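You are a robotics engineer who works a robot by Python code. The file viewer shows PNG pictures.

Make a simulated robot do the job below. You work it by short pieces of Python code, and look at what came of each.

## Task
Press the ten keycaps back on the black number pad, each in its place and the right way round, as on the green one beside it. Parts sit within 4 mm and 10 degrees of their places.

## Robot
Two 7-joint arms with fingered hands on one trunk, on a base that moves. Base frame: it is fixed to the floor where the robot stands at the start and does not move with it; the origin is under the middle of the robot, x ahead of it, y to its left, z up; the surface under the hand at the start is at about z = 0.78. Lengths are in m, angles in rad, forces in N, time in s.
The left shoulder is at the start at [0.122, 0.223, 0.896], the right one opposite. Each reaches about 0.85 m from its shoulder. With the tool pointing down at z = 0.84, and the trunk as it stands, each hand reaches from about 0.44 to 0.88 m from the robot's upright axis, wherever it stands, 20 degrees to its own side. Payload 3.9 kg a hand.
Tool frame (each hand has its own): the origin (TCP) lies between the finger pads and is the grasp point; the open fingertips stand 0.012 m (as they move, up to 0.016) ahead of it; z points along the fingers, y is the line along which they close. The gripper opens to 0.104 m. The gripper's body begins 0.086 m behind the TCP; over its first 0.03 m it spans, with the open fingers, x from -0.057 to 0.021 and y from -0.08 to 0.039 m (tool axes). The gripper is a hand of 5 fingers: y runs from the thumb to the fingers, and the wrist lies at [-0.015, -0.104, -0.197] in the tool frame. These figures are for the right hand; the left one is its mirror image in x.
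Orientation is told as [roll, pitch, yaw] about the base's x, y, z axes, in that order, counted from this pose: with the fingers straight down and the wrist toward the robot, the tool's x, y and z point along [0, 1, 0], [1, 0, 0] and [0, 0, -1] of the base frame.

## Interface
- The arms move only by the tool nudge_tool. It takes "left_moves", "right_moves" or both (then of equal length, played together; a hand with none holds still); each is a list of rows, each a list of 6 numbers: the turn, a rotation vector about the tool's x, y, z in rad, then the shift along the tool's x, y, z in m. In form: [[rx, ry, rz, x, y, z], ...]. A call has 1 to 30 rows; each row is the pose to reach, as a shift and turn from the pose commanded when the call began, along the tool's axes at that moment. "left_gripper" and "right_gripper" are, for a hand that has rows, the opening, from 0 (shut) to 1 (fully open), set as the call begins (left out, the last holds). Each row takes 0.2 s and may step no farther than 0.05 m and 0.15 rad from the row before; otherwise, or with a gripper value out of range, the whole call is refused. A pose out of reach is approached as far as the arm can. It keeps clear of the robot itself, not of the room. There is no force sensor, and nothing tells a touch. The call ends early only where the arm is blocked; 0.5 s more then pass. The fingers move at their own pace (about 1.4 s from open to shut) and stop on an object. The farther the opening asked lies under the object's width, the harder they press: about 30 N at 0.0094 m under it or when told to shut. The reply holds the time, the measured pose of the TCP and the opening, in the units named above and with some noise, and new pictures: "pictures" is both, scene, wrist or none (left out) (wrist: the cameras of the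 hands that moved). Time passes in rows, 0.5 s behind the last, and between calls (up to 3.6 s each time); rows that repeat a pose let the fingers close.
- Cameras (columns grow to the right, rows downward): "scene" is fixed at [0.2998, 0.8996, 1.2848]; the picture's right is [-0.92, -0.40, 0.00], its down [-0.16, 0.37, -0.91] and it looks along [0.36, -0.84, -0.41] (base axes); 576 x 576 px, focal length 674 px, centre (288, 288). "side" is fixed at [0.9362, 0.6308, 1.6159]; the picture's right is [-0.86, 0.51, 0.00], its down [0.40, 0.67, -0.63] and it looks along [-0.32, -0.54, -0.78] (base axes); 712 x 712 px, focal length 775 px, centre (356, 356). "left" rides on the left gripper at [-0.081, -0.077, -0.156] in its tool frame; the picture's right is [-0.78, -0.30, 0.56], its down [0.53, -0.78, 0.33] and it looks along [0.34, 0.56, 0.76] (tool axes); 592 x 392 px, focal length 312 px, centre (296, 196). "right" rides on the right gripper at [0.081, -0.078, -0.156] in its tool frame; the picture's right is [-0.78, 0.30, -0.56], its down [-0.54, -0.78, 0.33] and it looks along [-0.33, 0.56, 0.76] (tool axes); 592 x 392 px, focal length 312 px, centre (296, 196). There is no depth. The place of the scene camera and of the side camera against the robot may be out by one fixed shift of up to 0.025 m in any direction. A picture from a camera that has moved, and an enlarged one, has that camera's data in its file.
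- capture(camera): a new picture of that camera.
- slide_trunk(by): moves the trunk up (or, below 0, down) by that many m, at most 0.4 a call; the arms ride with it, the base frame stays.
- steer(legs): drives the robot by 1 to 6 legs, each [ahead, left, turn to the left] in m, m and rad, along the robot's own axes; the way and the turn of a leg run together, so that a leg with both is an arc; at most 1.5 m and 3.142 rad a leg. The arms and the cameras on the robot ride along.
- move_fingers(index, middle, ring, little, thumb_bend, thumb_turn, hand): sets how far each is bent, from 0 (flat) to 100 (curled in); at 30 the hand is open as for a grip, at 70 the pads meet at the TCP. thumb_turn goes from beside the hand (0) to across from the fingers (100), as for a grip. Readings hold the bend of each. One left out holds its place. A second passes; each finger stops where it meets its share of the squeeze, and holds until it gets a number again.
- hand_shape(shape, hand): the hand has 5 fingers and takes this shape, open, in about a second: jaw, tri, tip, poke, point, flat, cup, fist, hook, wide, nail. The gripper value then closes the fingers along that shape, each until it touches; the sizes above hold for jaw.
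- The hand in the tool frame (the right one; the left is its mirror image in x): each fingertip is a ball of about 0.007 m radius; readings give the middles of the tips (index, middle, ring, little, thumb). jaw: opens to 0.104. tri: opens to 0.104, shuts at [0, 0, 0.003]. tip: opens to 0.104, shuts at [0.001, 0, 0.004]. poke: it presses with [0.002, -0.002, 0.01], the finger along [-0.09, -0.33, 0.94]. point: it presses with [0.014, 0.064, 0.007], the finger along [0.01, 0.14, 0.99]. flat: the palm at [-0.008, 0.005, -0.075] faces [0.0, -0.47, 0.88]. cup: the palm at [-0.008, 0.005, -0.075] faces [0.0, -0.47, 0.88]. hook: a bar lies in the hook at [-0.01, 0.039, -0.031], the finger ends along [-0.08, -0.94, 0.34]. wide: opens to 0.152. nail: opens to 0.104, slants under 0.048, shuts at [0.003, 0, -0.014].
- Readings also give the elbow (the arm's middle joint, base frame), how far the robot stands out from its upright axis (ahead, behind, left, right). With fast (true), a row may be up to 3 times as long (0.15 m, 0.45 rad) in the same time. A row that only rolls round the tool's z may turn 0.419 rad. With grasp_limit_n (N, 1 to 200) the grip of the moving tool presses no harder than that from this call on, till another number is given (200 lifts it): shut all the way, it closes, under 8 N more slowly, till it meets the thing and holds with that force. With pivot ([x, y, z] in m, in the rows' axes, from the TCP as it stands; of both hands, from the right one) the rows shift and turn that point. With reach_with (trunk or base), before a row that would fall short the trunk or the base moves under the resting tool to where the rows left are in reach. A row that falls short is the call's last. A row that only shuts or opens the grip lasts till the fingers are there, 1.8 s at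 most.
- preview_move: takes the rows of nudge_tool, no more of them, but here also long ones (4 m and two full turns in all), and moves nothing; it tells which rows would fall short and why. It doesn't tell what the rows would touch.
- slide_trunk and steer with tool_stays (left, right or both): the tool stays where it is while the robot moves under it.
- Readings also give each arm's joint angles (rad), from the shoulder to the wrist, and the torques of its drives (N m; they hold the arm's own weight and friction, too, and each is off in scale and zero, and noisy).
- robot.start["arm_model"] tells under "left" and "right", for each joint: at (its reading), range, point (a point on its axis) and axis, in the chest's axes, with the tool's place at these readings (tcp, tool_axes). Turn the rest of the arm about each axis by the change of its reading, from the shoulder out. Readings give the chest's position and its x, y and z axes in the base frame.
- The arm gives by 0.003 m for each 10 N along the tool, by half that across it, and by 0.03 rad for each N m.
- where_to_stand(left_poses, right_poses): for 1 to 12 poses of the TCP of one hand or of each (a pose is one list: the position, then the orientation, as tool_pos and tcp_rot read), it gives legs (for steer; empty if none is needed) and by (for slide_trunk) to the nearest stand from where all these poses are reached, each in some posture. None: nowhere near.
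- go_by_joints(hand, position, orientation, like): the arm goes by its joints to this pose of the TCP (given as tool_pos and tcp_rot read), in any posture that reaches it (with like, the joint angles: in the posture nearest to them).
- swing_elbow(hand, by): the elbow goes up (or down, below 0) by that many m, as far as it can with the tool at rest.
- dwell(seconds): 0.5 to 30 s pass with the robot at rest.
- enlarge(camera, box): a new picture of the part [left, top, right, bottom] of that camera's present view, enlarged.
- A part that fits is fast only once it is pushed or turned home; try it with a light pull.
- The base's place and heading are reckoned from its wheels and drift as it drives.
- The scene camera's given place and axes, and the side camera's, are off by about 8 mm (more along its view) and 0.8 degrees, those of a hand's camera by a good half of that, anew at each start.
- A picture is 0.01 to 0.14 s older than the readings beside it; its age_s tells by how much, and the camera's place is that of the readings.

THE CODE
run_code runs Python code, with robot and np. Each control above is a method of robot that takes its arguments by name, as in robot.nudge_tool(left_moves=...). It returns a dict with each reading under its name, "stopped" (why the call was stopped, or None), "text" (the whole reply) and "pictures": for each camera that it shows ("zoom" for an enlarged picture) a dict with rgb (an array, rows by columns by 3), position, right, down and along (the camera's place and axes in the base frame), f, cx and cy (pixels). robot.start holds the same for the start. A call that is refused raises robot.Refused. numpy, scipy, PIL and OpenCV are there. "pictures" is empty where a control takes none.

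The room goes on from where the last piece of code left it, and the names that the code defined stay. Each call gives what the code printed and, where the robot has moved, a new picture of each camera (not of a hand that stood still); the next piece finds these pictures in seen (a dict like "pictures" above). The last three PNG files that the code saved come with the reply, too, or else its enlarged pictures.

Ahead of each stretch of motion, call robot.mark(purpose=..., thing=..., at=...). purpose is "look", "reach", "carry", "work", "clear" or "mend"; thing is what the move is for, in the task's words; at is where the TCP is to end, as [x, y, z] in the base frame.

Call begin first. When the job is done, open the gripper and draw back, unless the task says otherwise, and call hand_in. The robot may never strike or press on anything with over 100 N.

Request:
begin()

```text
The code runs in /workdir/runs/start0.
time_s: 0.0
left_tool_pos: [0.4111, 0.2927, 1.0231]
left_tcp_rot: [-0.001, 0.002, 0.001]
left_finger_gap: 0.1037
left_shape: jaw
left_bend: [30.0, 30.0, 30.0, 30.0, 30.0, 97.0]
left_fingertips: [[-0.0059, 0.0577, 0.0034], [0.0112, 0.0591, 0.0042], [0.0278, 0.0599, 0.0005], [0.0427, 0.0568, -0.0191], [-0.0003, -0.0589, 0.0022]]
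left_joint angles: [2.686, 1.115, -1.129, 1.969, 1.803, -2.012, 0.913]
left_joint torques: [6.26, -5.04, 3.39, -3.19, -0.67, 0.36, 0.08]
left_elbow: [0.24, 0.5118, 1.0104]
right_tool_pos: [0.4719, -0.1418, 1.0709]
right_tcp_rot: [-0.001, 0.001, -0.001]
right_finger_gap: 0.1034
right_shape: jaw
right_bend: [30.0, 30.0, 30.0, 30.0, 30.0, 97.0]
right_fingertips: [[0.0059, 0.0583, 0.0029], [-0.0116, 0.0593, 0.0041], [-0.0279, 0.0591, 0.0001], [-0.043, 0.0571, -0.0191], [0.0004, -0.0586, 0.0024]]
right_joint angles: [2.672, 0.599, -1.147, 1.682, -1.477, 2.012, -2.028]
right_joint torques: [10.58, -2.78, 4.25, -2.96, -0.77, -0.47, 0.09]
right_elbow: [0.3337, -0.3935, 1.0818]
trunk travel left (down, up): [-0.05, 0.341]
robot x, y, heading: [-0.0028, -0.0026, 0.004]
stands out: [0.548, 0.457, 0.585, 0.468]
chest position: [0.0867, 0.0016, 0.9115]
chest axes: [[0.9162, -0.0003, -0.4007], [0.0, 1.0, -0.0008], [0.4007, 0.0007, 0.9162]]
at 0 s; pictures: scene, right, left, side
```

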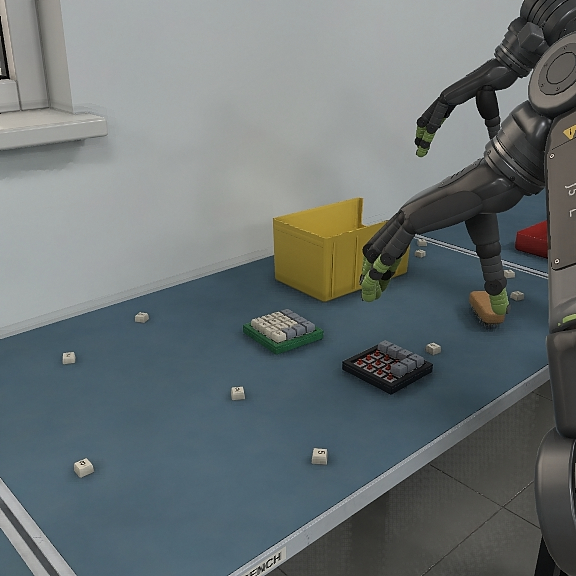

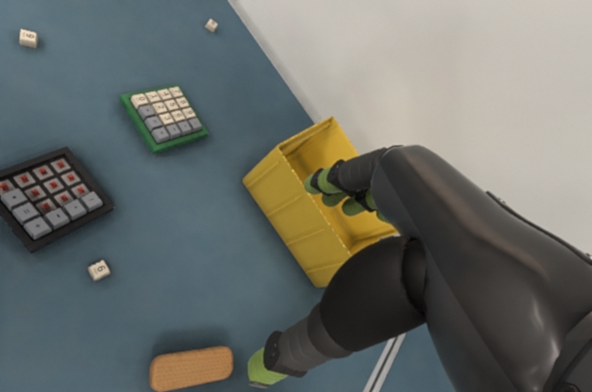

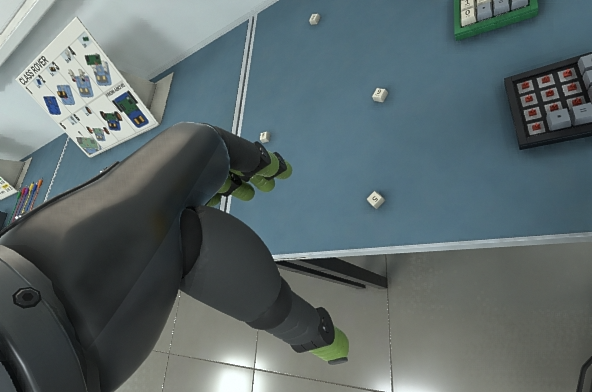

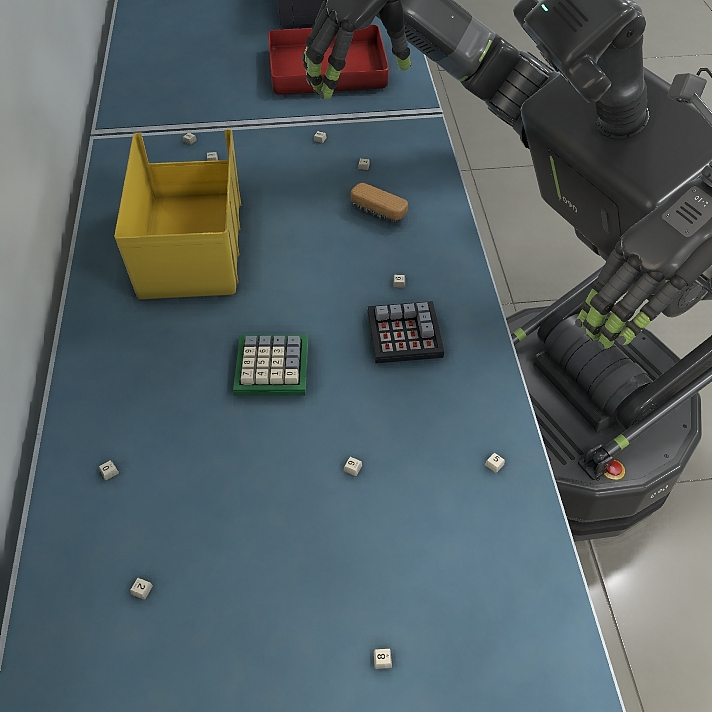

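```python
import json
print({k:(type(v)) for k,v in robot.start.items()})
print(robot.start['arm_model'])
for c,p in robot.start['pictures'].items():
    print(c,{k:v for k,v in p.items() if k!='rgb'})
r=robot.enlarge(camera='side',box=[220,315,320,415])
r=robot.enlarge(camera='side',box=[355,265,455,365])
print(r['text'])
```

```text
{'stopped': <class 'NoneType'>, 'text': <class 'str'>, 'time_s': <class 'float'>, 'left_tool_pos': <class 'list'>, 'left_tcp_rot': <class 'list'>, 'left_finger_gap': <class 'float'>, 'left_shape': <class 'str'>, 'left_bend': <class 'list'>, 'left_fingertips': <class 'list'>, 'left_joint angles': <class 'list'>, 'left_joint torques': <class 'list'>, 'left_elbow': <class 'list'>, 'right_tool_pos': <class 'list'>, 'right_tcp_rot': <class 'list'>, 'right_finger_gap': <class 'float'>, 'right_shape': <class 'str'>, 'right_bend': <class 'list'>, 'right_fingertips': <class 'list'>, 'right_joint angles': <class 'list'>, 'right_joint torques': <class 'list'>, 'right_elbow': <class 'list'>, 'trunk travel left (down, up)': <class 'list'>, 'robot x, y, heading': <class 'list'>, 'stands out': <class 'list'>, 'chest position': <class 'list'>, 'chest axes': <class 'list'>, 'pictures': <class 'dict'>, 'arm_model': <class 'dict'>}
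{'left': {'at': [2.68589, 1.11579, -1.12853, 1.96925, 1.8024, -2.01254, 0.91228], 'range': [[-1.15192, 2.96706], [-0.40143, 2.56563], [-2.56563, 2.56563], [0.03491, 2.51327], [-2.86234, 2.86234], [-2.00713, 2.00713], [-3.00197, 3.00197]], 'point': [[0.0374, 0.1529, 0.0], [0.0373, 0.2224, 0.0001], [0.0562, 0.3106, 0.0389], [0.0997, 0.5086, 0.148], [0.0931, 0.4529, 0.2294], [0.0723, 0.3059, 0.3716], [0.1202, 0.3059, 0.3447]], 'axis': [[0.0003, -1.0, -0.0007], [-0.8991, -0.0006, 0.4377], [-0.1921, -0.8981, -0.3957], [0.9809, -0.1877, -0.05], [0.1016, 0.7151, -0.6916], [-0.3864, -0.6123, -0.6898], [-0.8721, -0.0008, 0.4893]], 'slides': [False, False, False, False, False, False, False], 'tcp': [0.2472, 0.291, 0.233], 'tool_axes': [[-0.0009, 1.0, 0.0001], [0.9156, 0.0008, 0.4021], [0.4021, 0.0004, -0.9156]]}, 'right': {'at': [2.67227, 0.59865, -1.14651, 1.68302, -1.47655, 2.01219, -2.02807], 'range': [[-1.15192, 2.96706], [-0.40143, 2.56563], [-2.56563, 2.56563], [0.03491, 2.51327], [-2.86234, 2.86234], [-2.00713, 2.00713], [-3.00197, 3.00197]], 'point': [[0.0374, -0.1542, -0.0002], [0.0375, -0.2237, -0.0003], [0.074, -0.2791, 0.0722], [0.1565, -0.3934, 0.2542], [0.1464, -0.3245, 0.3243], [0.1099, -0.1577, 0.439], [0.1579, -0.1577, 0.4121]], 'axis': [[0.0003, -1.0, -0.0007], [0.8931, 0.0006, -0.4499], [0.3718, -0.5639, 0.7374], [-0.9182, -0.3405, 0.2026], [-0.1776, 0.8108, 0.5577], [-0.439, 0.4419, -0.7823], [0.8722, 0.0006, -0.4891]], 'slides': [False, False, False, False, False, False, False], 'tcp': [0.2849, -0.1426, 0.3004], 'tool_axes': [[-0.0003, 1.0, 0.0007], [0.9155, 0.0, 0.4022], [0.4022, 0.0007, -0.9155]]}}
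scene {'position': array([0.2998, 0.8996, 1.2848]), 'right': array([-0.9176, -0.3975,  0.    ]), 'down': array([-0.1611,  0.3718, -0.9142]), 'along': array([ 0.3634, -0.8389, -0.4052]), 'f': 674.2, 'cx': 288.0, 'cy': 288.0, 'age_s': 0.06}
right {'position': array([ 0.3939, -0.0591,  1.2272]), 'right': array([ 0.2972, -0.7761,  0.5563]), 'down': array([-0.7777, -0.5347, -0.3305]), 'along': array([ 0.554 , -0.3344, -0.7625]), 'f': 311.5, 'cx': 296.0, 'cy': 196.0, 'age_s': 0.026}
left {'position': array([0.3319, 0.2116, 1.1795]), 'right': array([-0.2973, -0.776 , -0.5563]), 'down': array([-0.7769,  0.5353, -0.3316]), 'along': array([ 0.5551,  0.3336, -0.762 ]), 'f': 311.5, 'cx': 296.0, 'cy': 196.0, 'age_s': 0.042}
side {'position': array([0.9362, 0.6308, 1.6159]), 'right': array([-0.8612,  0.5082,  0.    ]), 'down': array([ 0.3958,  0.6707, -0.6273]), 'along': array([-0.3188, -0.5403, -0.7788]), 'f': 775.2, 'cx': 356.0, 'cy': 356.0, 'age_s': 0.097}
7.12 times; it has an f, cx and cy of its own
at 0 s; pictures: 002_zoom.png, 003_zoom.png
```

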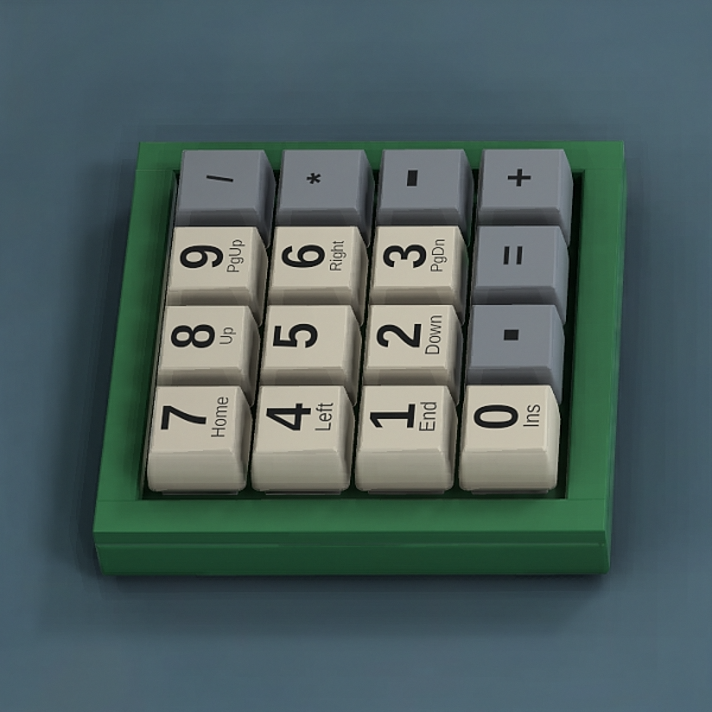

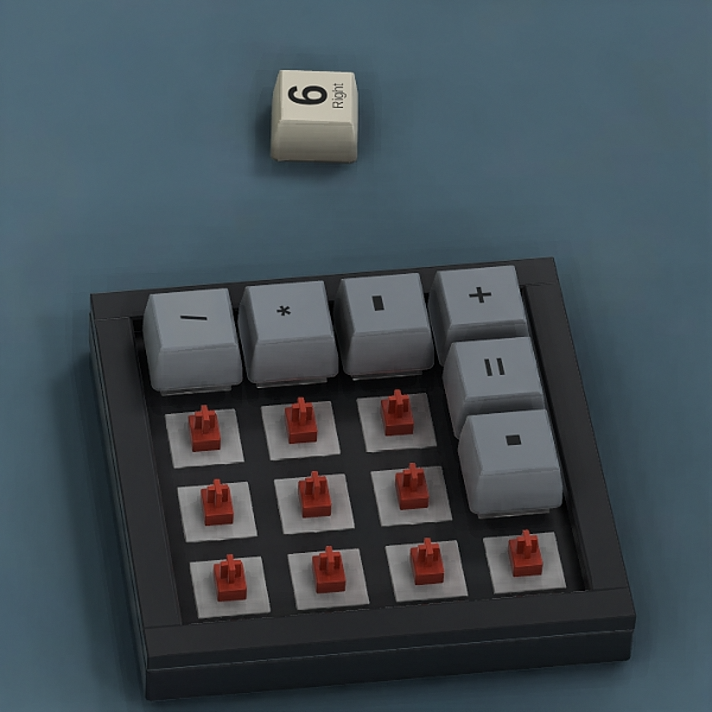

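```python
from PIL import Image, ImageDraw
import cv2
Z={}
def zoom(cam,u,v,h,name=None):
    r=robot.enlarge(camera=cam,box=[int(u-h),int(v-h),int(u+h),int(v+h)])
    p=r['pictures']['zoom']
    if name: Z[name]=p
    return p
pts={'a':(189,138),'b':(212,156),'c':(320,136),'d':(364,163),'e':(399,281),'f':(108,469),'g':(353,466),'h':(495,462),'i':(141,588),'j':(382,658)}
ims=[]
for k,(u,v) in pts.items():
    p=zoom('side',u,v,24,'side_'+k)
    im=Image.fromarray(p['rgb']).resize((356,356),Image.LANCZOS)
    ImageDraw.Draw(im).text((5,5),k,fill=(255,255,0))
    ims.append(im)
print(p['rgb'].shape,{k:v for k,v in p.items() if k!='rgb'})
M=Image.new('RGB',(356*4,356*3))
for i,im in enumerate(ims): M.paste(im,((i%4)*356,(i//4)*356))
M.save('caps.png')
```

```text
(712, 712, 3) {'position': array([0.9362, 0.6308, 1.6159]), 'right': array([-0.8612,  0.5082,  0.    ]), 'down': array([ 0.3958,  0.6707, -0.6273]), 'along': array([-0.3188, -0.5403, -0.7788]), 'f': 11499.1, 'cx': -29.7, 'cy': -4123.7, 'age_s': 0.097}
at 0 s; pictures: caps.png
```

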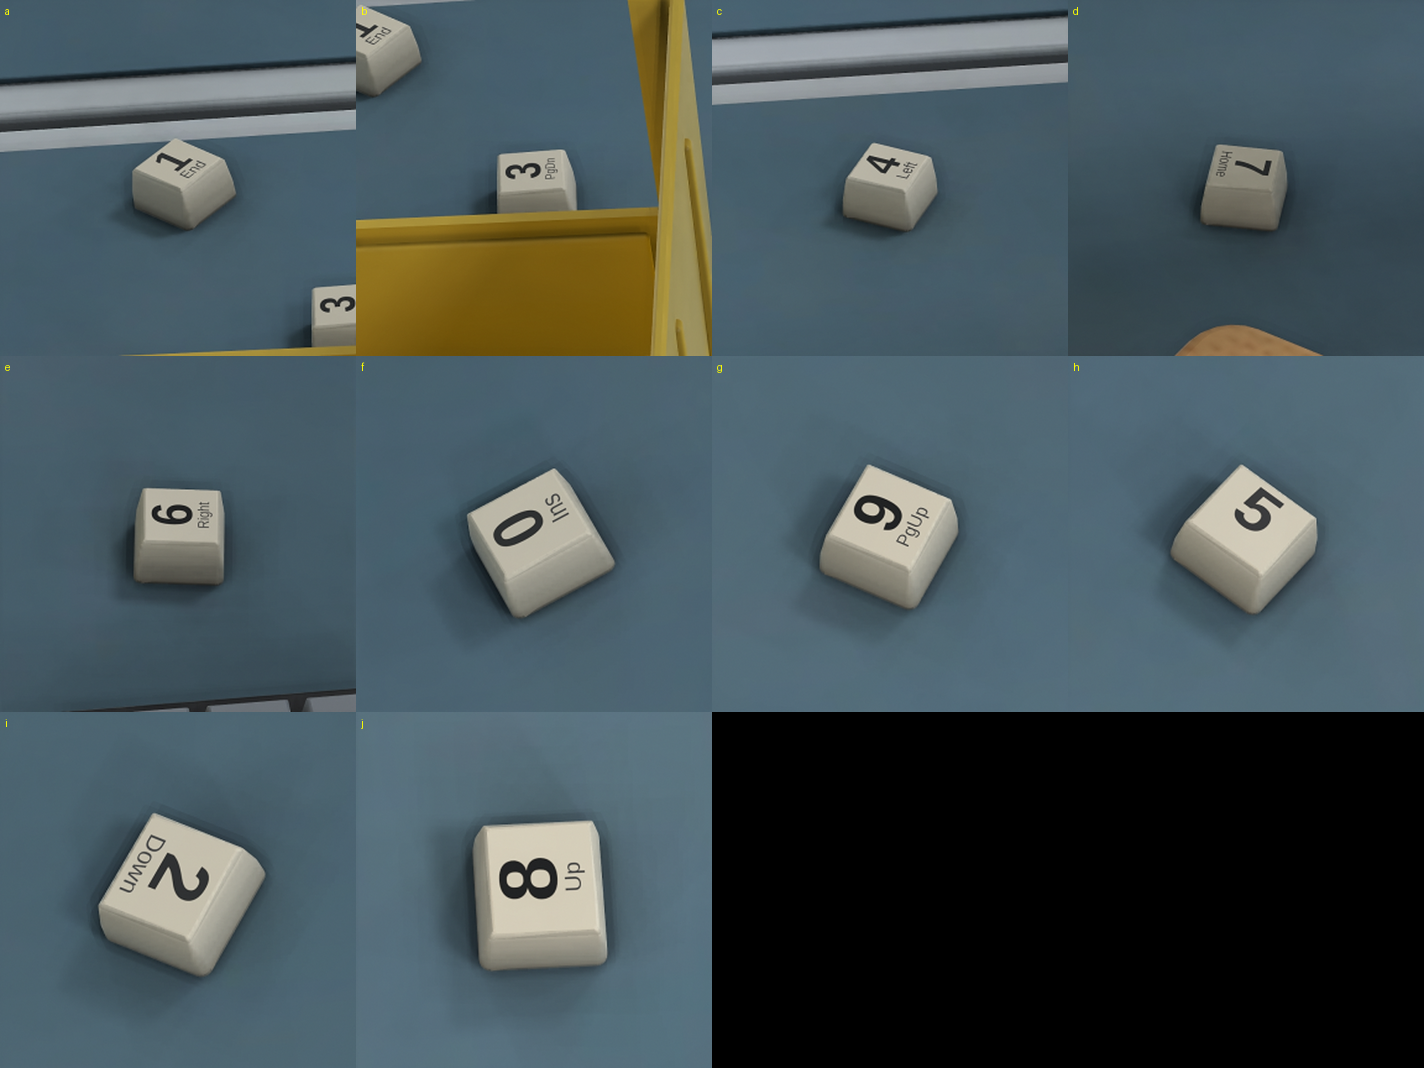

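```python
def ray(p,u,v):
    d=np.array(p['along'])+np.array(p['right'])*(u-p['cx'])/p['f']+np.array(p['down'])*(v-p['cy'])/p['f']
    return np.array(p['position']),d
def onz(p,u,v,z):
    o,d=ray(p,u,v); return o+d*(z-o[2])/d[2]
def proj(p,X):
    X=np.asarray(X,float); d=X-np.array(p['position'])
    a=d@np.array(p['along'])
    return np.stack([p['cx']+p['f']*(d@np.array(p['right']))/a,p['cy']+p['f']*(d@np.array(p['down']))/a],-1)
S=robot.start['pictures']
names={'a':1,'b':3,'c':4,'d':7,'e':6,'f':0,'g':9,'h':5,'i':2,'j':8}
rough={}
for k,(u,v) in pts.items():
    X=onz(S['side'],u,v,0.786); rough[names[k]]=X
    print(names[k],X.round(3),{c:proj(S[c],X).round(0).tolist() for c in ['scene','left','right']})
for n,(u,v) in {'black':(405,333),'green':(271,364),'brush':(379,202),'binfl':(236,293),'binfr':(137,298)}.items():
    print(n,onz(S['side'],u,v,0.79).round(3))
```

```text
1 [ 0.599 -0.524  0.786] {'scene': [418.0, 234.0], 'left': [1387.0, -528.0], 'right': [387.0, 317.0]}
3 [ 0.585 -0.456  0.786] {'scene': [417.0, 244.0], 'left': [1242.0, -410.0], 'right': [361.0, 309.0]}
4 [ 0.396 -0.411  0.786] {'scene': [506.0, 264.0], 'left': [1963.0, -420.0], 'right': [315.0, 424.0]}
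7 [ 0.368 -0.305  0.786] {'scene': [515.0, 286.0], 'left': [1581.0, -171.0], 'right': [248.0, 425.0]}
6 [ 0.468 -0.036  0.786] {'scene': [428.0, 340.0], 'left': [690.0, 81.0], 'right': [93.0, 260.0]}
0 [0.95  0.054 0.786] {'scene': [135.0, 310.0], 'left': [379.0, -33.0], 'right': [210.0, 18.0]}
9 [0.688 0.203 0.786] {'scene': [230.0, 386.0], 'left': [371.0, 101.0], 'right': [22.0, 27.0]}
5 [0.534 0.288 0.786] {'scene': [312.0, 449.0], 'left': [367.0, 206.0], 'right': [-198.0, 41.0]}
2 [0.969 0.218 0.786] {'scene': [60.0, 351.0], 'left': [308.0, 24.0], 'right': [136.0, -53.0]}
8 [0.779 0.418 0.786] {'scene': [73.0, 461.0], 'left': [258.0, 142.0], 'right': [-104.0, -131.0]}
black [0.518 0.057 0.79 ]
green [0.705 0.011 0.79 ]
brush [ 0.402 -0.201  0.79 ]
binfl [ 0.689 -0.133  0.79 ]
binfr [ 0.818 -0.198  0.79 ]
at 0 s; pictures: none, as the robot has not moved
```

```python
def sv(p,name):
    Image.fromarray(p['rgb']).save(name+'.png')
p=zoom('scene',388,365,50,'scene_black'); sv(p,'a1')
p=zoom('scene',385,270,48,'scene_lf'); sv(p,'a2')
p=zoom('left',325,335,45,'left_thumb'); sv(p,'a3')
```

```text
at 0 s; pictures: a1.png, a2.png, a3.png
```

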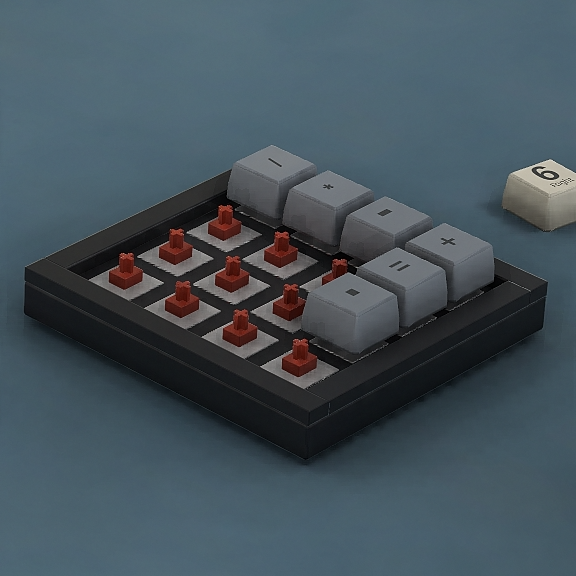

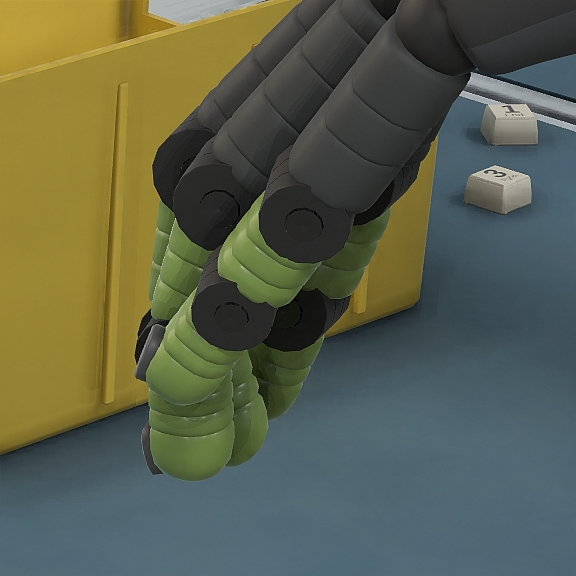

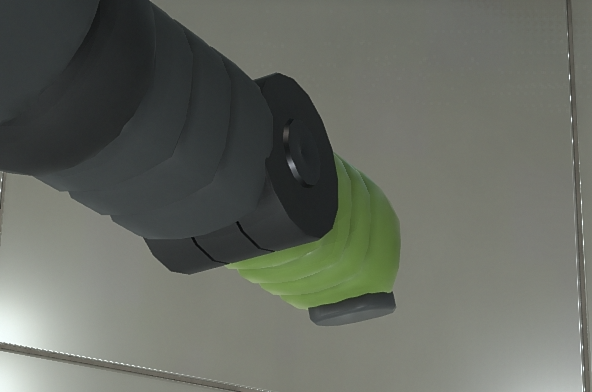

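```python
def zoomb(cam,box,name):
    r=robot.enlarge(camera=cam,box=[int(b) for b in box]); Z[name]=r['pictures']['zoom']; return Z[name]
p=zoomb('left',[500,60,592,140],'left_black'); sv(p,'a1'); print(p['rgb'].shape,p['f'])
p=zoomb('right',[0,150,120,240],'right_black'); sv(p,'a2'); print(p['rgb'].shape,p['f'])
p=zoomb('side',[360,288,450,378],'side_black'); sv(p,'a3'); print(p['rgb'].shape,p['f'])
```

```text
(392, 592, 3) 1526.6
(392, 592, 3) 1357.0
(712, 712, 3) 6132.9
at 0 s; pictures: a1.png, a2.png, a3.png
```

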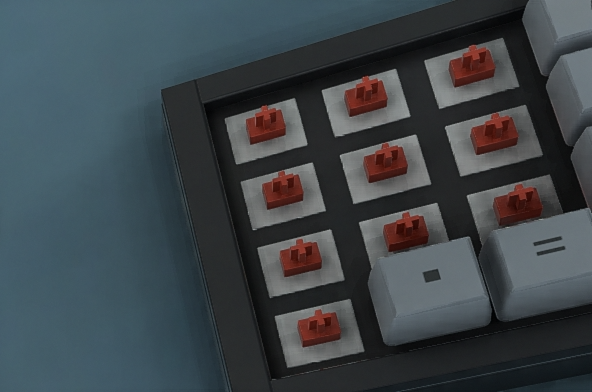

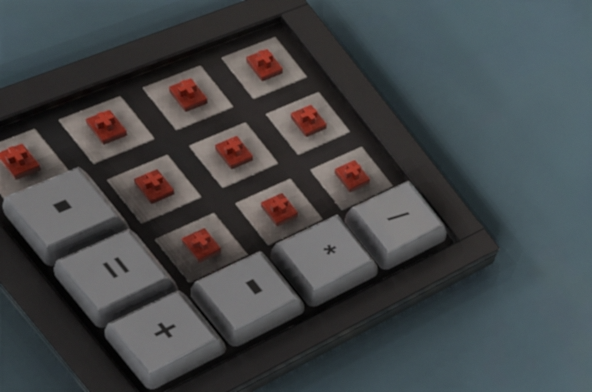

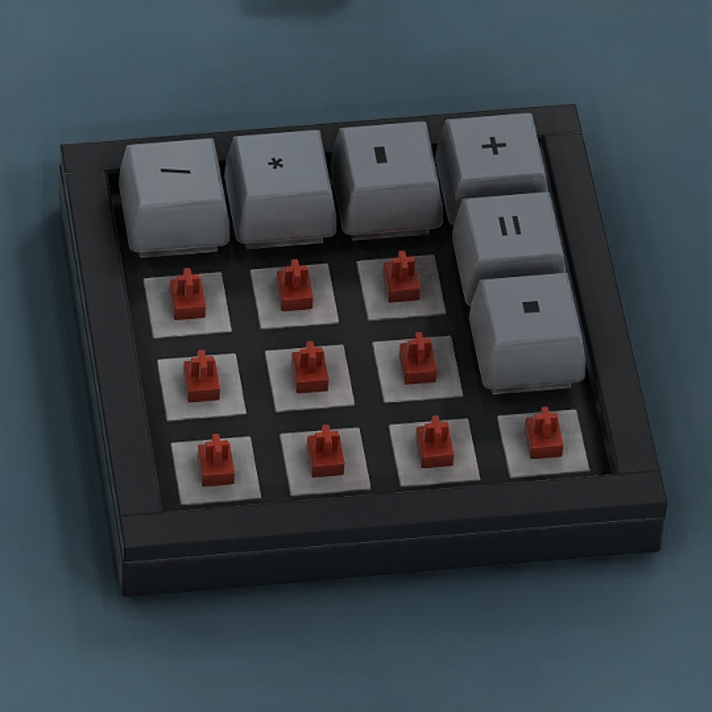

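```python
for k,n in names.items(): Z[f'side_{n}']=Z['side_'+k]
sc={1:(422,241),3:(420,254),4:(510,273),7:(517,296),6:(433,348),0:(142,317),9:(238,393),5:(319,456),2:(69,358),8:(84,467)}
lf={9:(380,95),5:(375,199),2:(314,19),8:(265,136)}
rt={6:(98,270),9:(28,38),0:(211,25)}
ims=[]
for cam,d in (('scene',sc),('left',lf),('right',rt)):
    for n,(u,v) in d.items():
        h=18
        p=zoomb(cam,[u-h*(1 if cam=='scene' else 1.5),v-h,u+h*(1 if cam=='scene' else 1.5),v+h],f'{cam}_{n}')
        im=Image.fromarray(p['rgb']); im.thumbnail((280,280))
        ImageDraw.Draw(im).text((5,5),f'{cam}_{n}',fill=(255,255,0)); ims.append(im)
M=Image.new('RGB',(280*5,280*4))
for i,im in enumerate(ims): M.paste(im,((i%5)*280,(i//5)*280))
M.save('caps.png')
p=zoomb('side',[570,275,660,365],'side_lf'); sv(p,'a1')
p=zoomb('side',[295,0,425,130],'side_rf'); sv(p,'a2')
```

```text
at 0 s; pictures: caps.png, a1.png, a2.png
```

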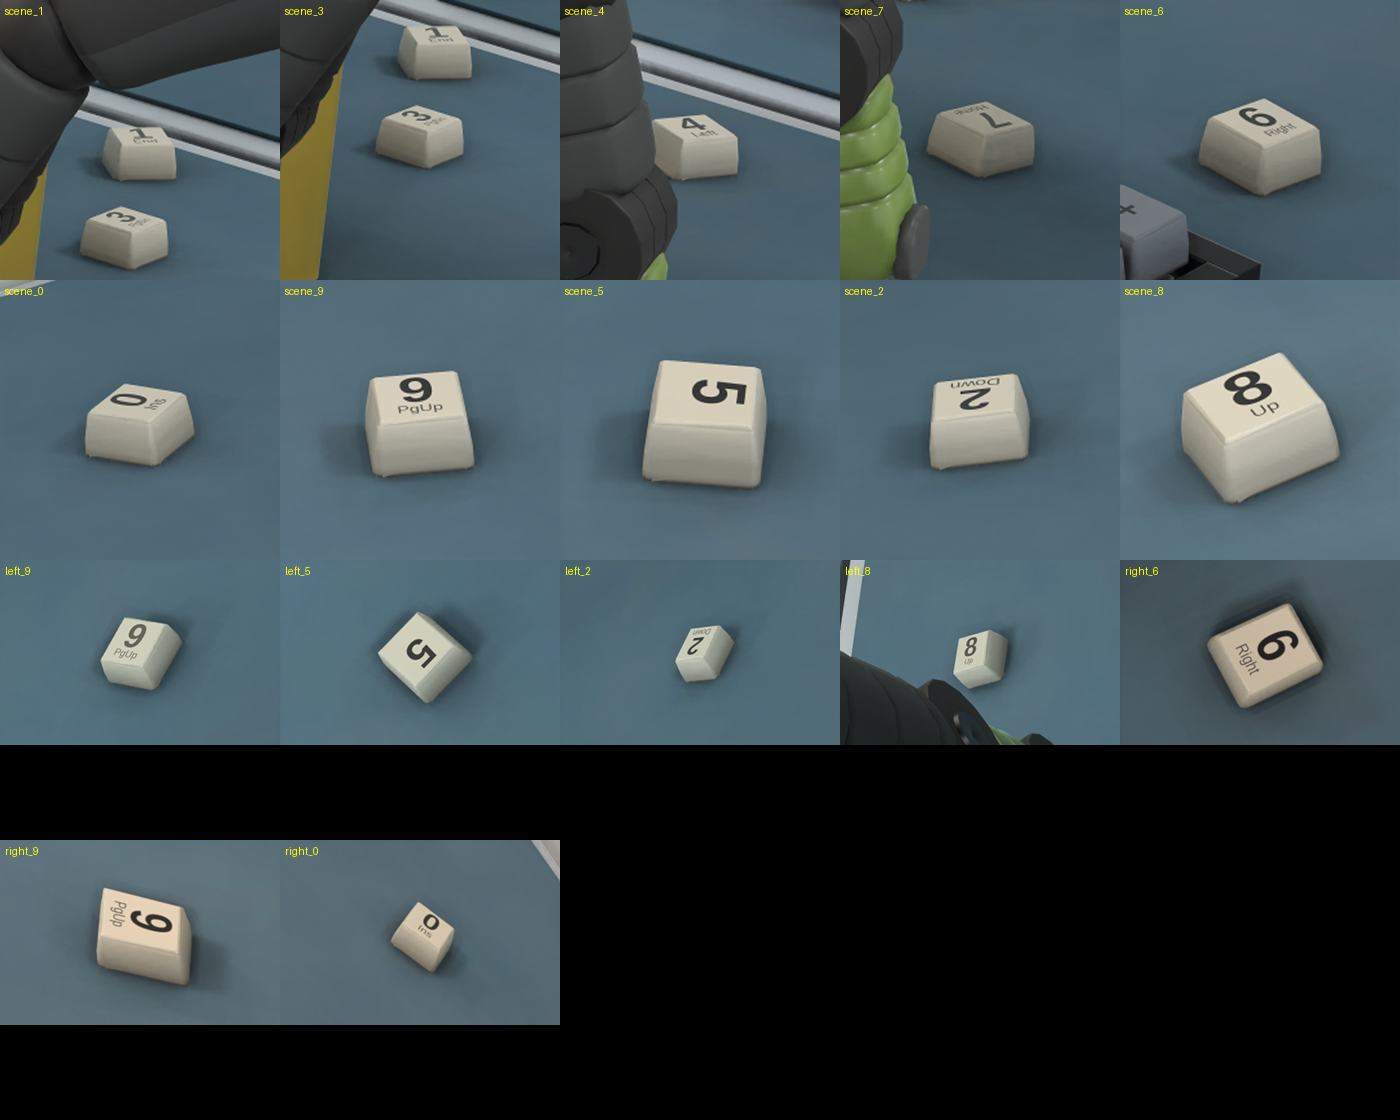

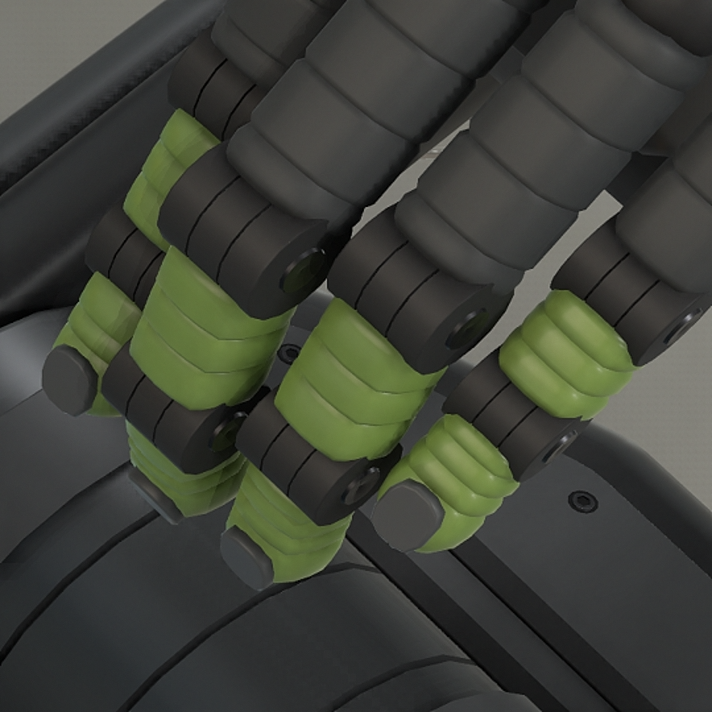

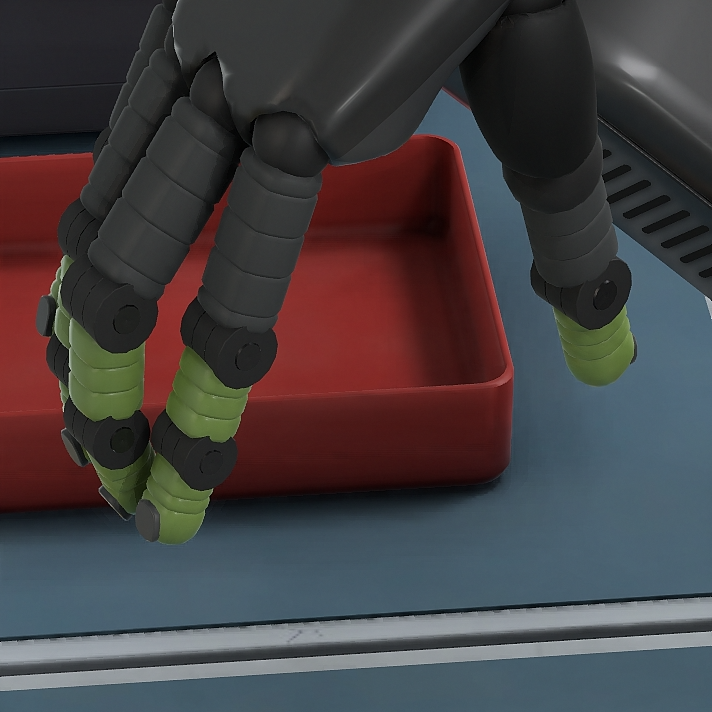

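```python
from scipy.optimize import least_squares
from scipy.spatial.transform import Rotation as Rot
from scipy import ndimage as ndi
ANG=np.linspace(0,2*np.pi,24,endpoint=False); DIRS=np.stack([np.cos(ANG),np.sin(ANG)],1)
def capmask(p,seed=None):
    im=cv2.GaussianBlur(p['rgb'].astype(np.float32),(0,0),1.0)
    f=(im[...,0]-im[...,2])/(im.sum(-1)+1)*3
    bg=np.median(f)
    H,W=f.shape
    if seed is None: seed=(W/2,H/2)
    m0=(f>bg+0.25)&(im.sum(-1)>150)&(f<0.6)
    m0=ndi.binary_opening(m0,iterations=2); m0=ndi.binary_fill_holes(m0)
    lab,n=ndi.label(m0)
    best=None
    for i in range(1,n+1):
        ys,xs=np.nonzero(lab==i)
        if len(ys)<300: continue
        d=np.hypot(xs.mean()-seed[0],ys.mean()-seed[1])
        if best is None or d<best[0]: best=(d,i)
    return lab==best[1]
def support(m):
    ys,xs=np.nonzero(m); P=np.stack([xs+0.5,ys+0.5],1)
    return (P@DIRS.T).max(0)+0.3
capobs=[]
ims=[]
for key,p in list(Z.items()):
    cam,n=key.split('_')
    if not n.isdigit() or key in('side_3','scene_4'): continue
    m=capmask(p); capobs.append((key,cam,int(n),support(m)))
    im=p['rgb'].copy(); e=m^ndi.binary_erosion(m,iterations=2); im[e]=(255,0,0)
    im=Image.fromarray(im); im.thumbnail((240,240)); ims.append(im)
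M=Image.new('RGB',(240*6,240*5))
for i,im in enumerate(ims): M.paste(im,((i%6)*240,(i//6)*240))
M.save('caps.png')
def redmask(p):
    im=cv2.GaussianBlur(p['rgb'].astype(np.float32),(0,0),0.7)
    f=(im[...,0]-0.5*(im[...,1]+im[...,2]))/(im.sum(-1)+1)*3
    return (f>0.55)&(im[...,0]>35)
for key in ['side_black','scene_black','left_black','right_black']:
    m=redmask(Z[key]); lab,n=ndi.label(m)
    print(key,[(int(np.nonzero(lab==i)[1].mean()),int(np.nonzero(lab==i)[0].mean()),int((lab==i).sum())) for i in range(1,n+1) if (lab==i).sum()>100])
```

```text
Traceback (most recent call last):
  File "code7", line 30, in <module>
    m=capmask(p); capobs.append((key,cam,int(n),support(m)))
  File "code7", line 21, in capmask
    return lab==best[1]
                ~~~~^^^
TypeError: 'NoneType' object is not subscriptable
at 0 s; pictures: none, as the robot has not moved
```

```python
def capmask(p,seed=None):
    im=cv2.GaussianBlur(p['rgb'].astype(np.float32),(0,0),1.0)
    f=(im[...,0]-im[...,2])/(im.sum(-1)+1)*3
    H,W=f.shape
    if seed is None: seed=(W/2,H/2)
    bg=np.median(f)
    u,v=int(seed[0]),int(seed[1]); r=max(8,H//14)
    fg=np.percentile(f[v-r:v+r,u-r:u+r],70)
    m0=(f>bg+0.55*(fg-bg))&(im.sum(-1)>110)&(f<fg+0.3)
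    m0=ndi.binary_fill_holes(m0); m0=ndi.binary_opening(m0,iterations=3)
    lab,n=ndi.label(m0)
    best=None
    for i in range(1,n+1):
        ys,xs=np.nonzero(lab==i)
        if len(ys)<300: continue
        d=np.hypot(xs.mean()-seed[0],ys.mean()-seed[1])
        if best is None or d<best[0]: best=(d,i)
    return lab==best[1]
capobs=[]
ims=[]
for key,p in list(Z.items()):
    cam,n=key.split('_')
    if not n.isdigit() or key in('side_3','scene_4'): continue
    m=capmask(p); capobs.append((key,cam,int(n),support(m)))
    im=p['rgb'].copy(); e=m^ndi.binary_erosion(m,iterations=2); im[e]=(255,0,0)
    im=Image.fromarray(im); im.thumbnail((240,240)); ImageDraw.Draw(im).text((5,5),key,fill=(255,255,0)); ims.append(im)
M=Image.new('RGB',(240*6,240*5))
for i,im in enumerate(ims): M.paste(im,((i%6)*240,(i//6)*240))
M.save('caps.png')
def redmask(p):
    im=cv2.GaussianBlur(p['rgb'].astype(np.float32),(0,0),0.7)
    f=(im[...,0]-0.5*(im[...,1]+im[...,2]))/(im.sum(-1)+1)*3
    return (f>0.55)&(im[...,0]>35)
for key in ['side_black','scene_black','left_black','right_black']:
    m=redmask(Z[key]); lab,n=ndi.label(m)
    print(key,[(int(np.nonzero(lab==i)[1].mean()),int(np.nonzero(lab==i)[0].mean()),int((lab==i).sum())) for i in range(1,n+1) if (lab==i).sum()>100])
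```

```text
side_black [(401, 277, 1405), (294, 286, 1420), (187, 295, 1418), (418, 360, 1449), (310, 368, 1418), (201, 377, 1418), (544, 434, 1453), (435, 443, 1448), (325, 452, 1447), (216, 461, 1440)]
scene_black [(224, 223, 768), (175, 247, 779), (280, 249, 784), (125, 271, 812), (231, 275, 769), (335, 269, 327), (181, 300, 810), (288, 303, 755), (239, 328, 824), (299, 358, 870)]
left_black [(472, 66, 1225), (365, 96, 1107), (265, 124, 1008), (494, 134, 1269), (385, 163, 1129), (282, 190, 1028), (518, 205, 1304), (405, 232, 1182), (300, 258, 1046), (319, 328, 1085)]
right_black [(264, 64, 659), (187, 94, 719), (308, 120, 635), (106, 126, 788), (233, 151, 689), (18, 160, 833), (351, 175, 611), (153, 185, 767), (279, 208, 664), (201, 244, 732)]
at 0 s; pictures: caps.png
```

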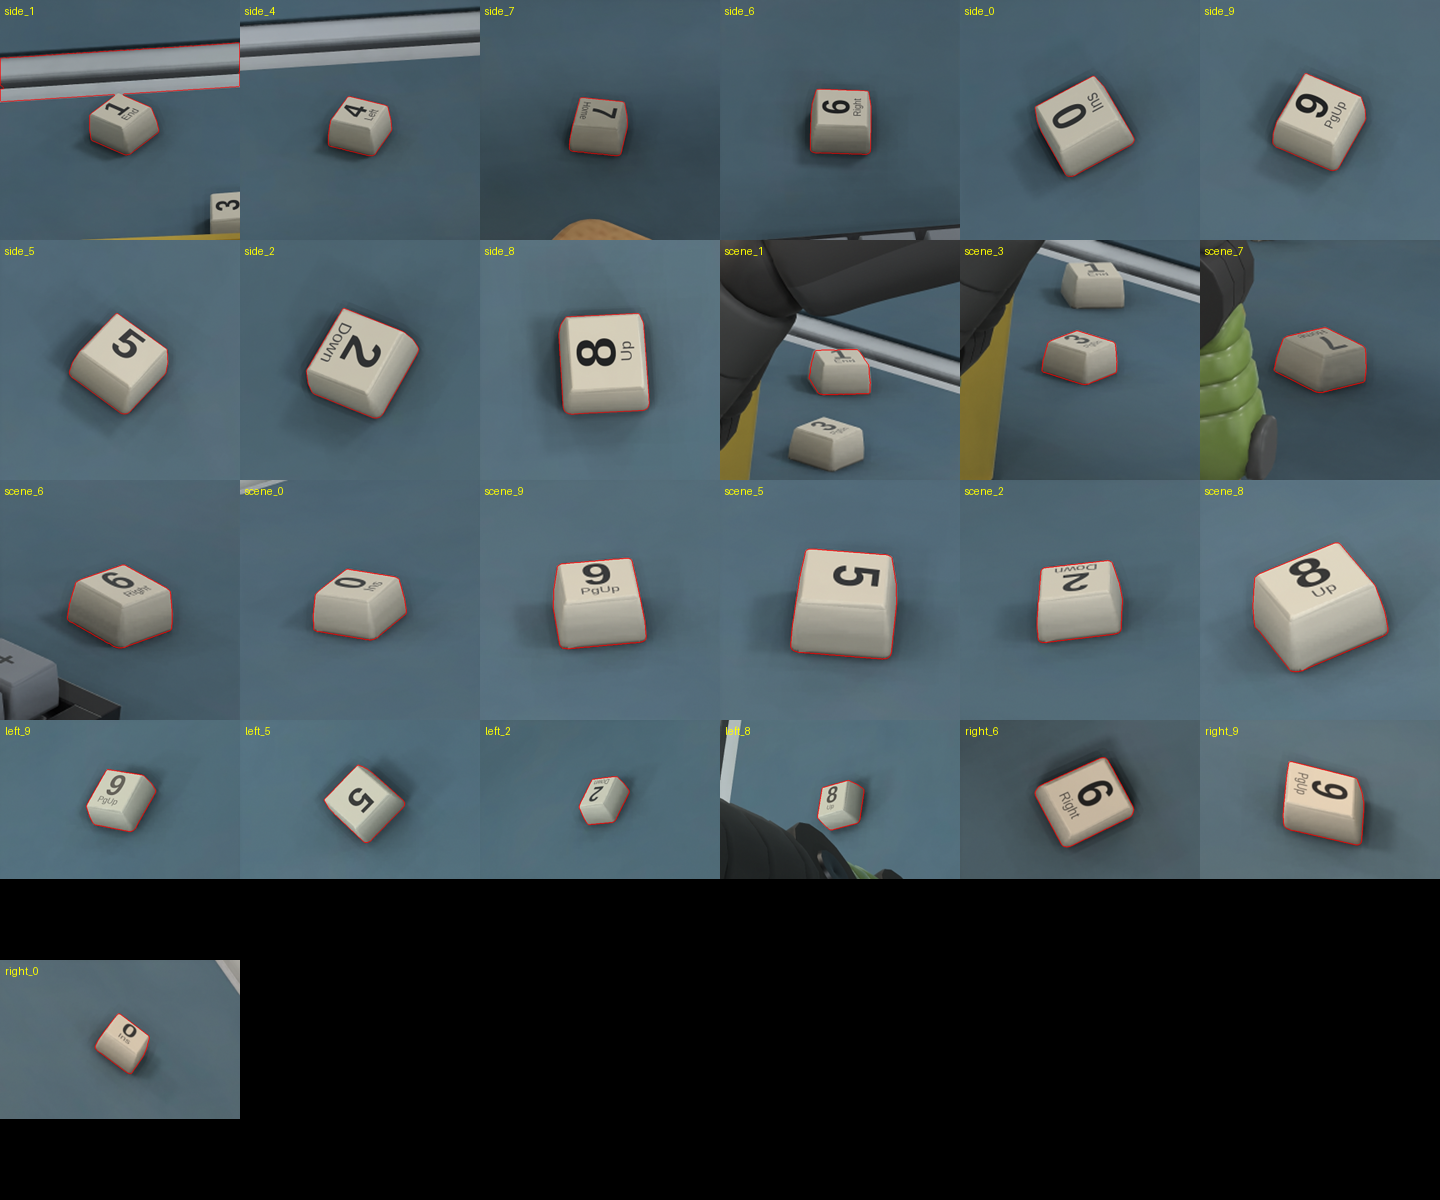

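```python
p=Z['side_1']; im=cv2.GaussianBlur(p['rgb'].astype(np.float32),(0,0),1.0); f=(im[...,0]-im[...,2])/(im.sum(-1)+1)*3
m=capmask(p); m[:310]&=f[:310]>0.03; m=ndi.binary_opening(ndi.binary_fill_holes(m),iterations=3); lab,n=ndi.label(m); m=lab==lab[400,370]
capobs=[o for o in capobs if o[0]!='side_1']+[('side_1','side',1,support(m))]
def grid(p,step=50):
    im=Image.fromarray(p['rgb']).convert('RGB'); d=ImageDraw.Draw(im)
    for x in range(0,im.width,step):
        d.line([(x,0),(x,6)],fill=(255,255,0)); d.text((x+2,6),str(x),fill=(255,255,0))
    for y in range(0,im.height,step):
        d.line([(0,y),(6,y)],fill=(255,255,0)); d.text((8,y-4),str(y),fill=(255,255,0))
    return im
a=zoomb('scene',[478,282,518,322],'scene_lt')
b=zoomb('scene',[405,122,445,162],'scene_rf')
c=zoomb('right',[235,345,305,392],'right_thumb')
d=zoomb('right',[295,160,385,220],'right_fing')
e=zoomb('left',[225,140,300,190],'left_fing')
M=Image.new('RGB',(1200,1400))
M.paste(grid(a),(0,0));M.paste(grid(b),(600,0));M.paste(grid(c),(0,600));M.paste(grid(d),(600,600));M.paste(grid(e),(0,1000))
M.save('caps.png')
```

```text
at 0 s; pictures: caps.png
```

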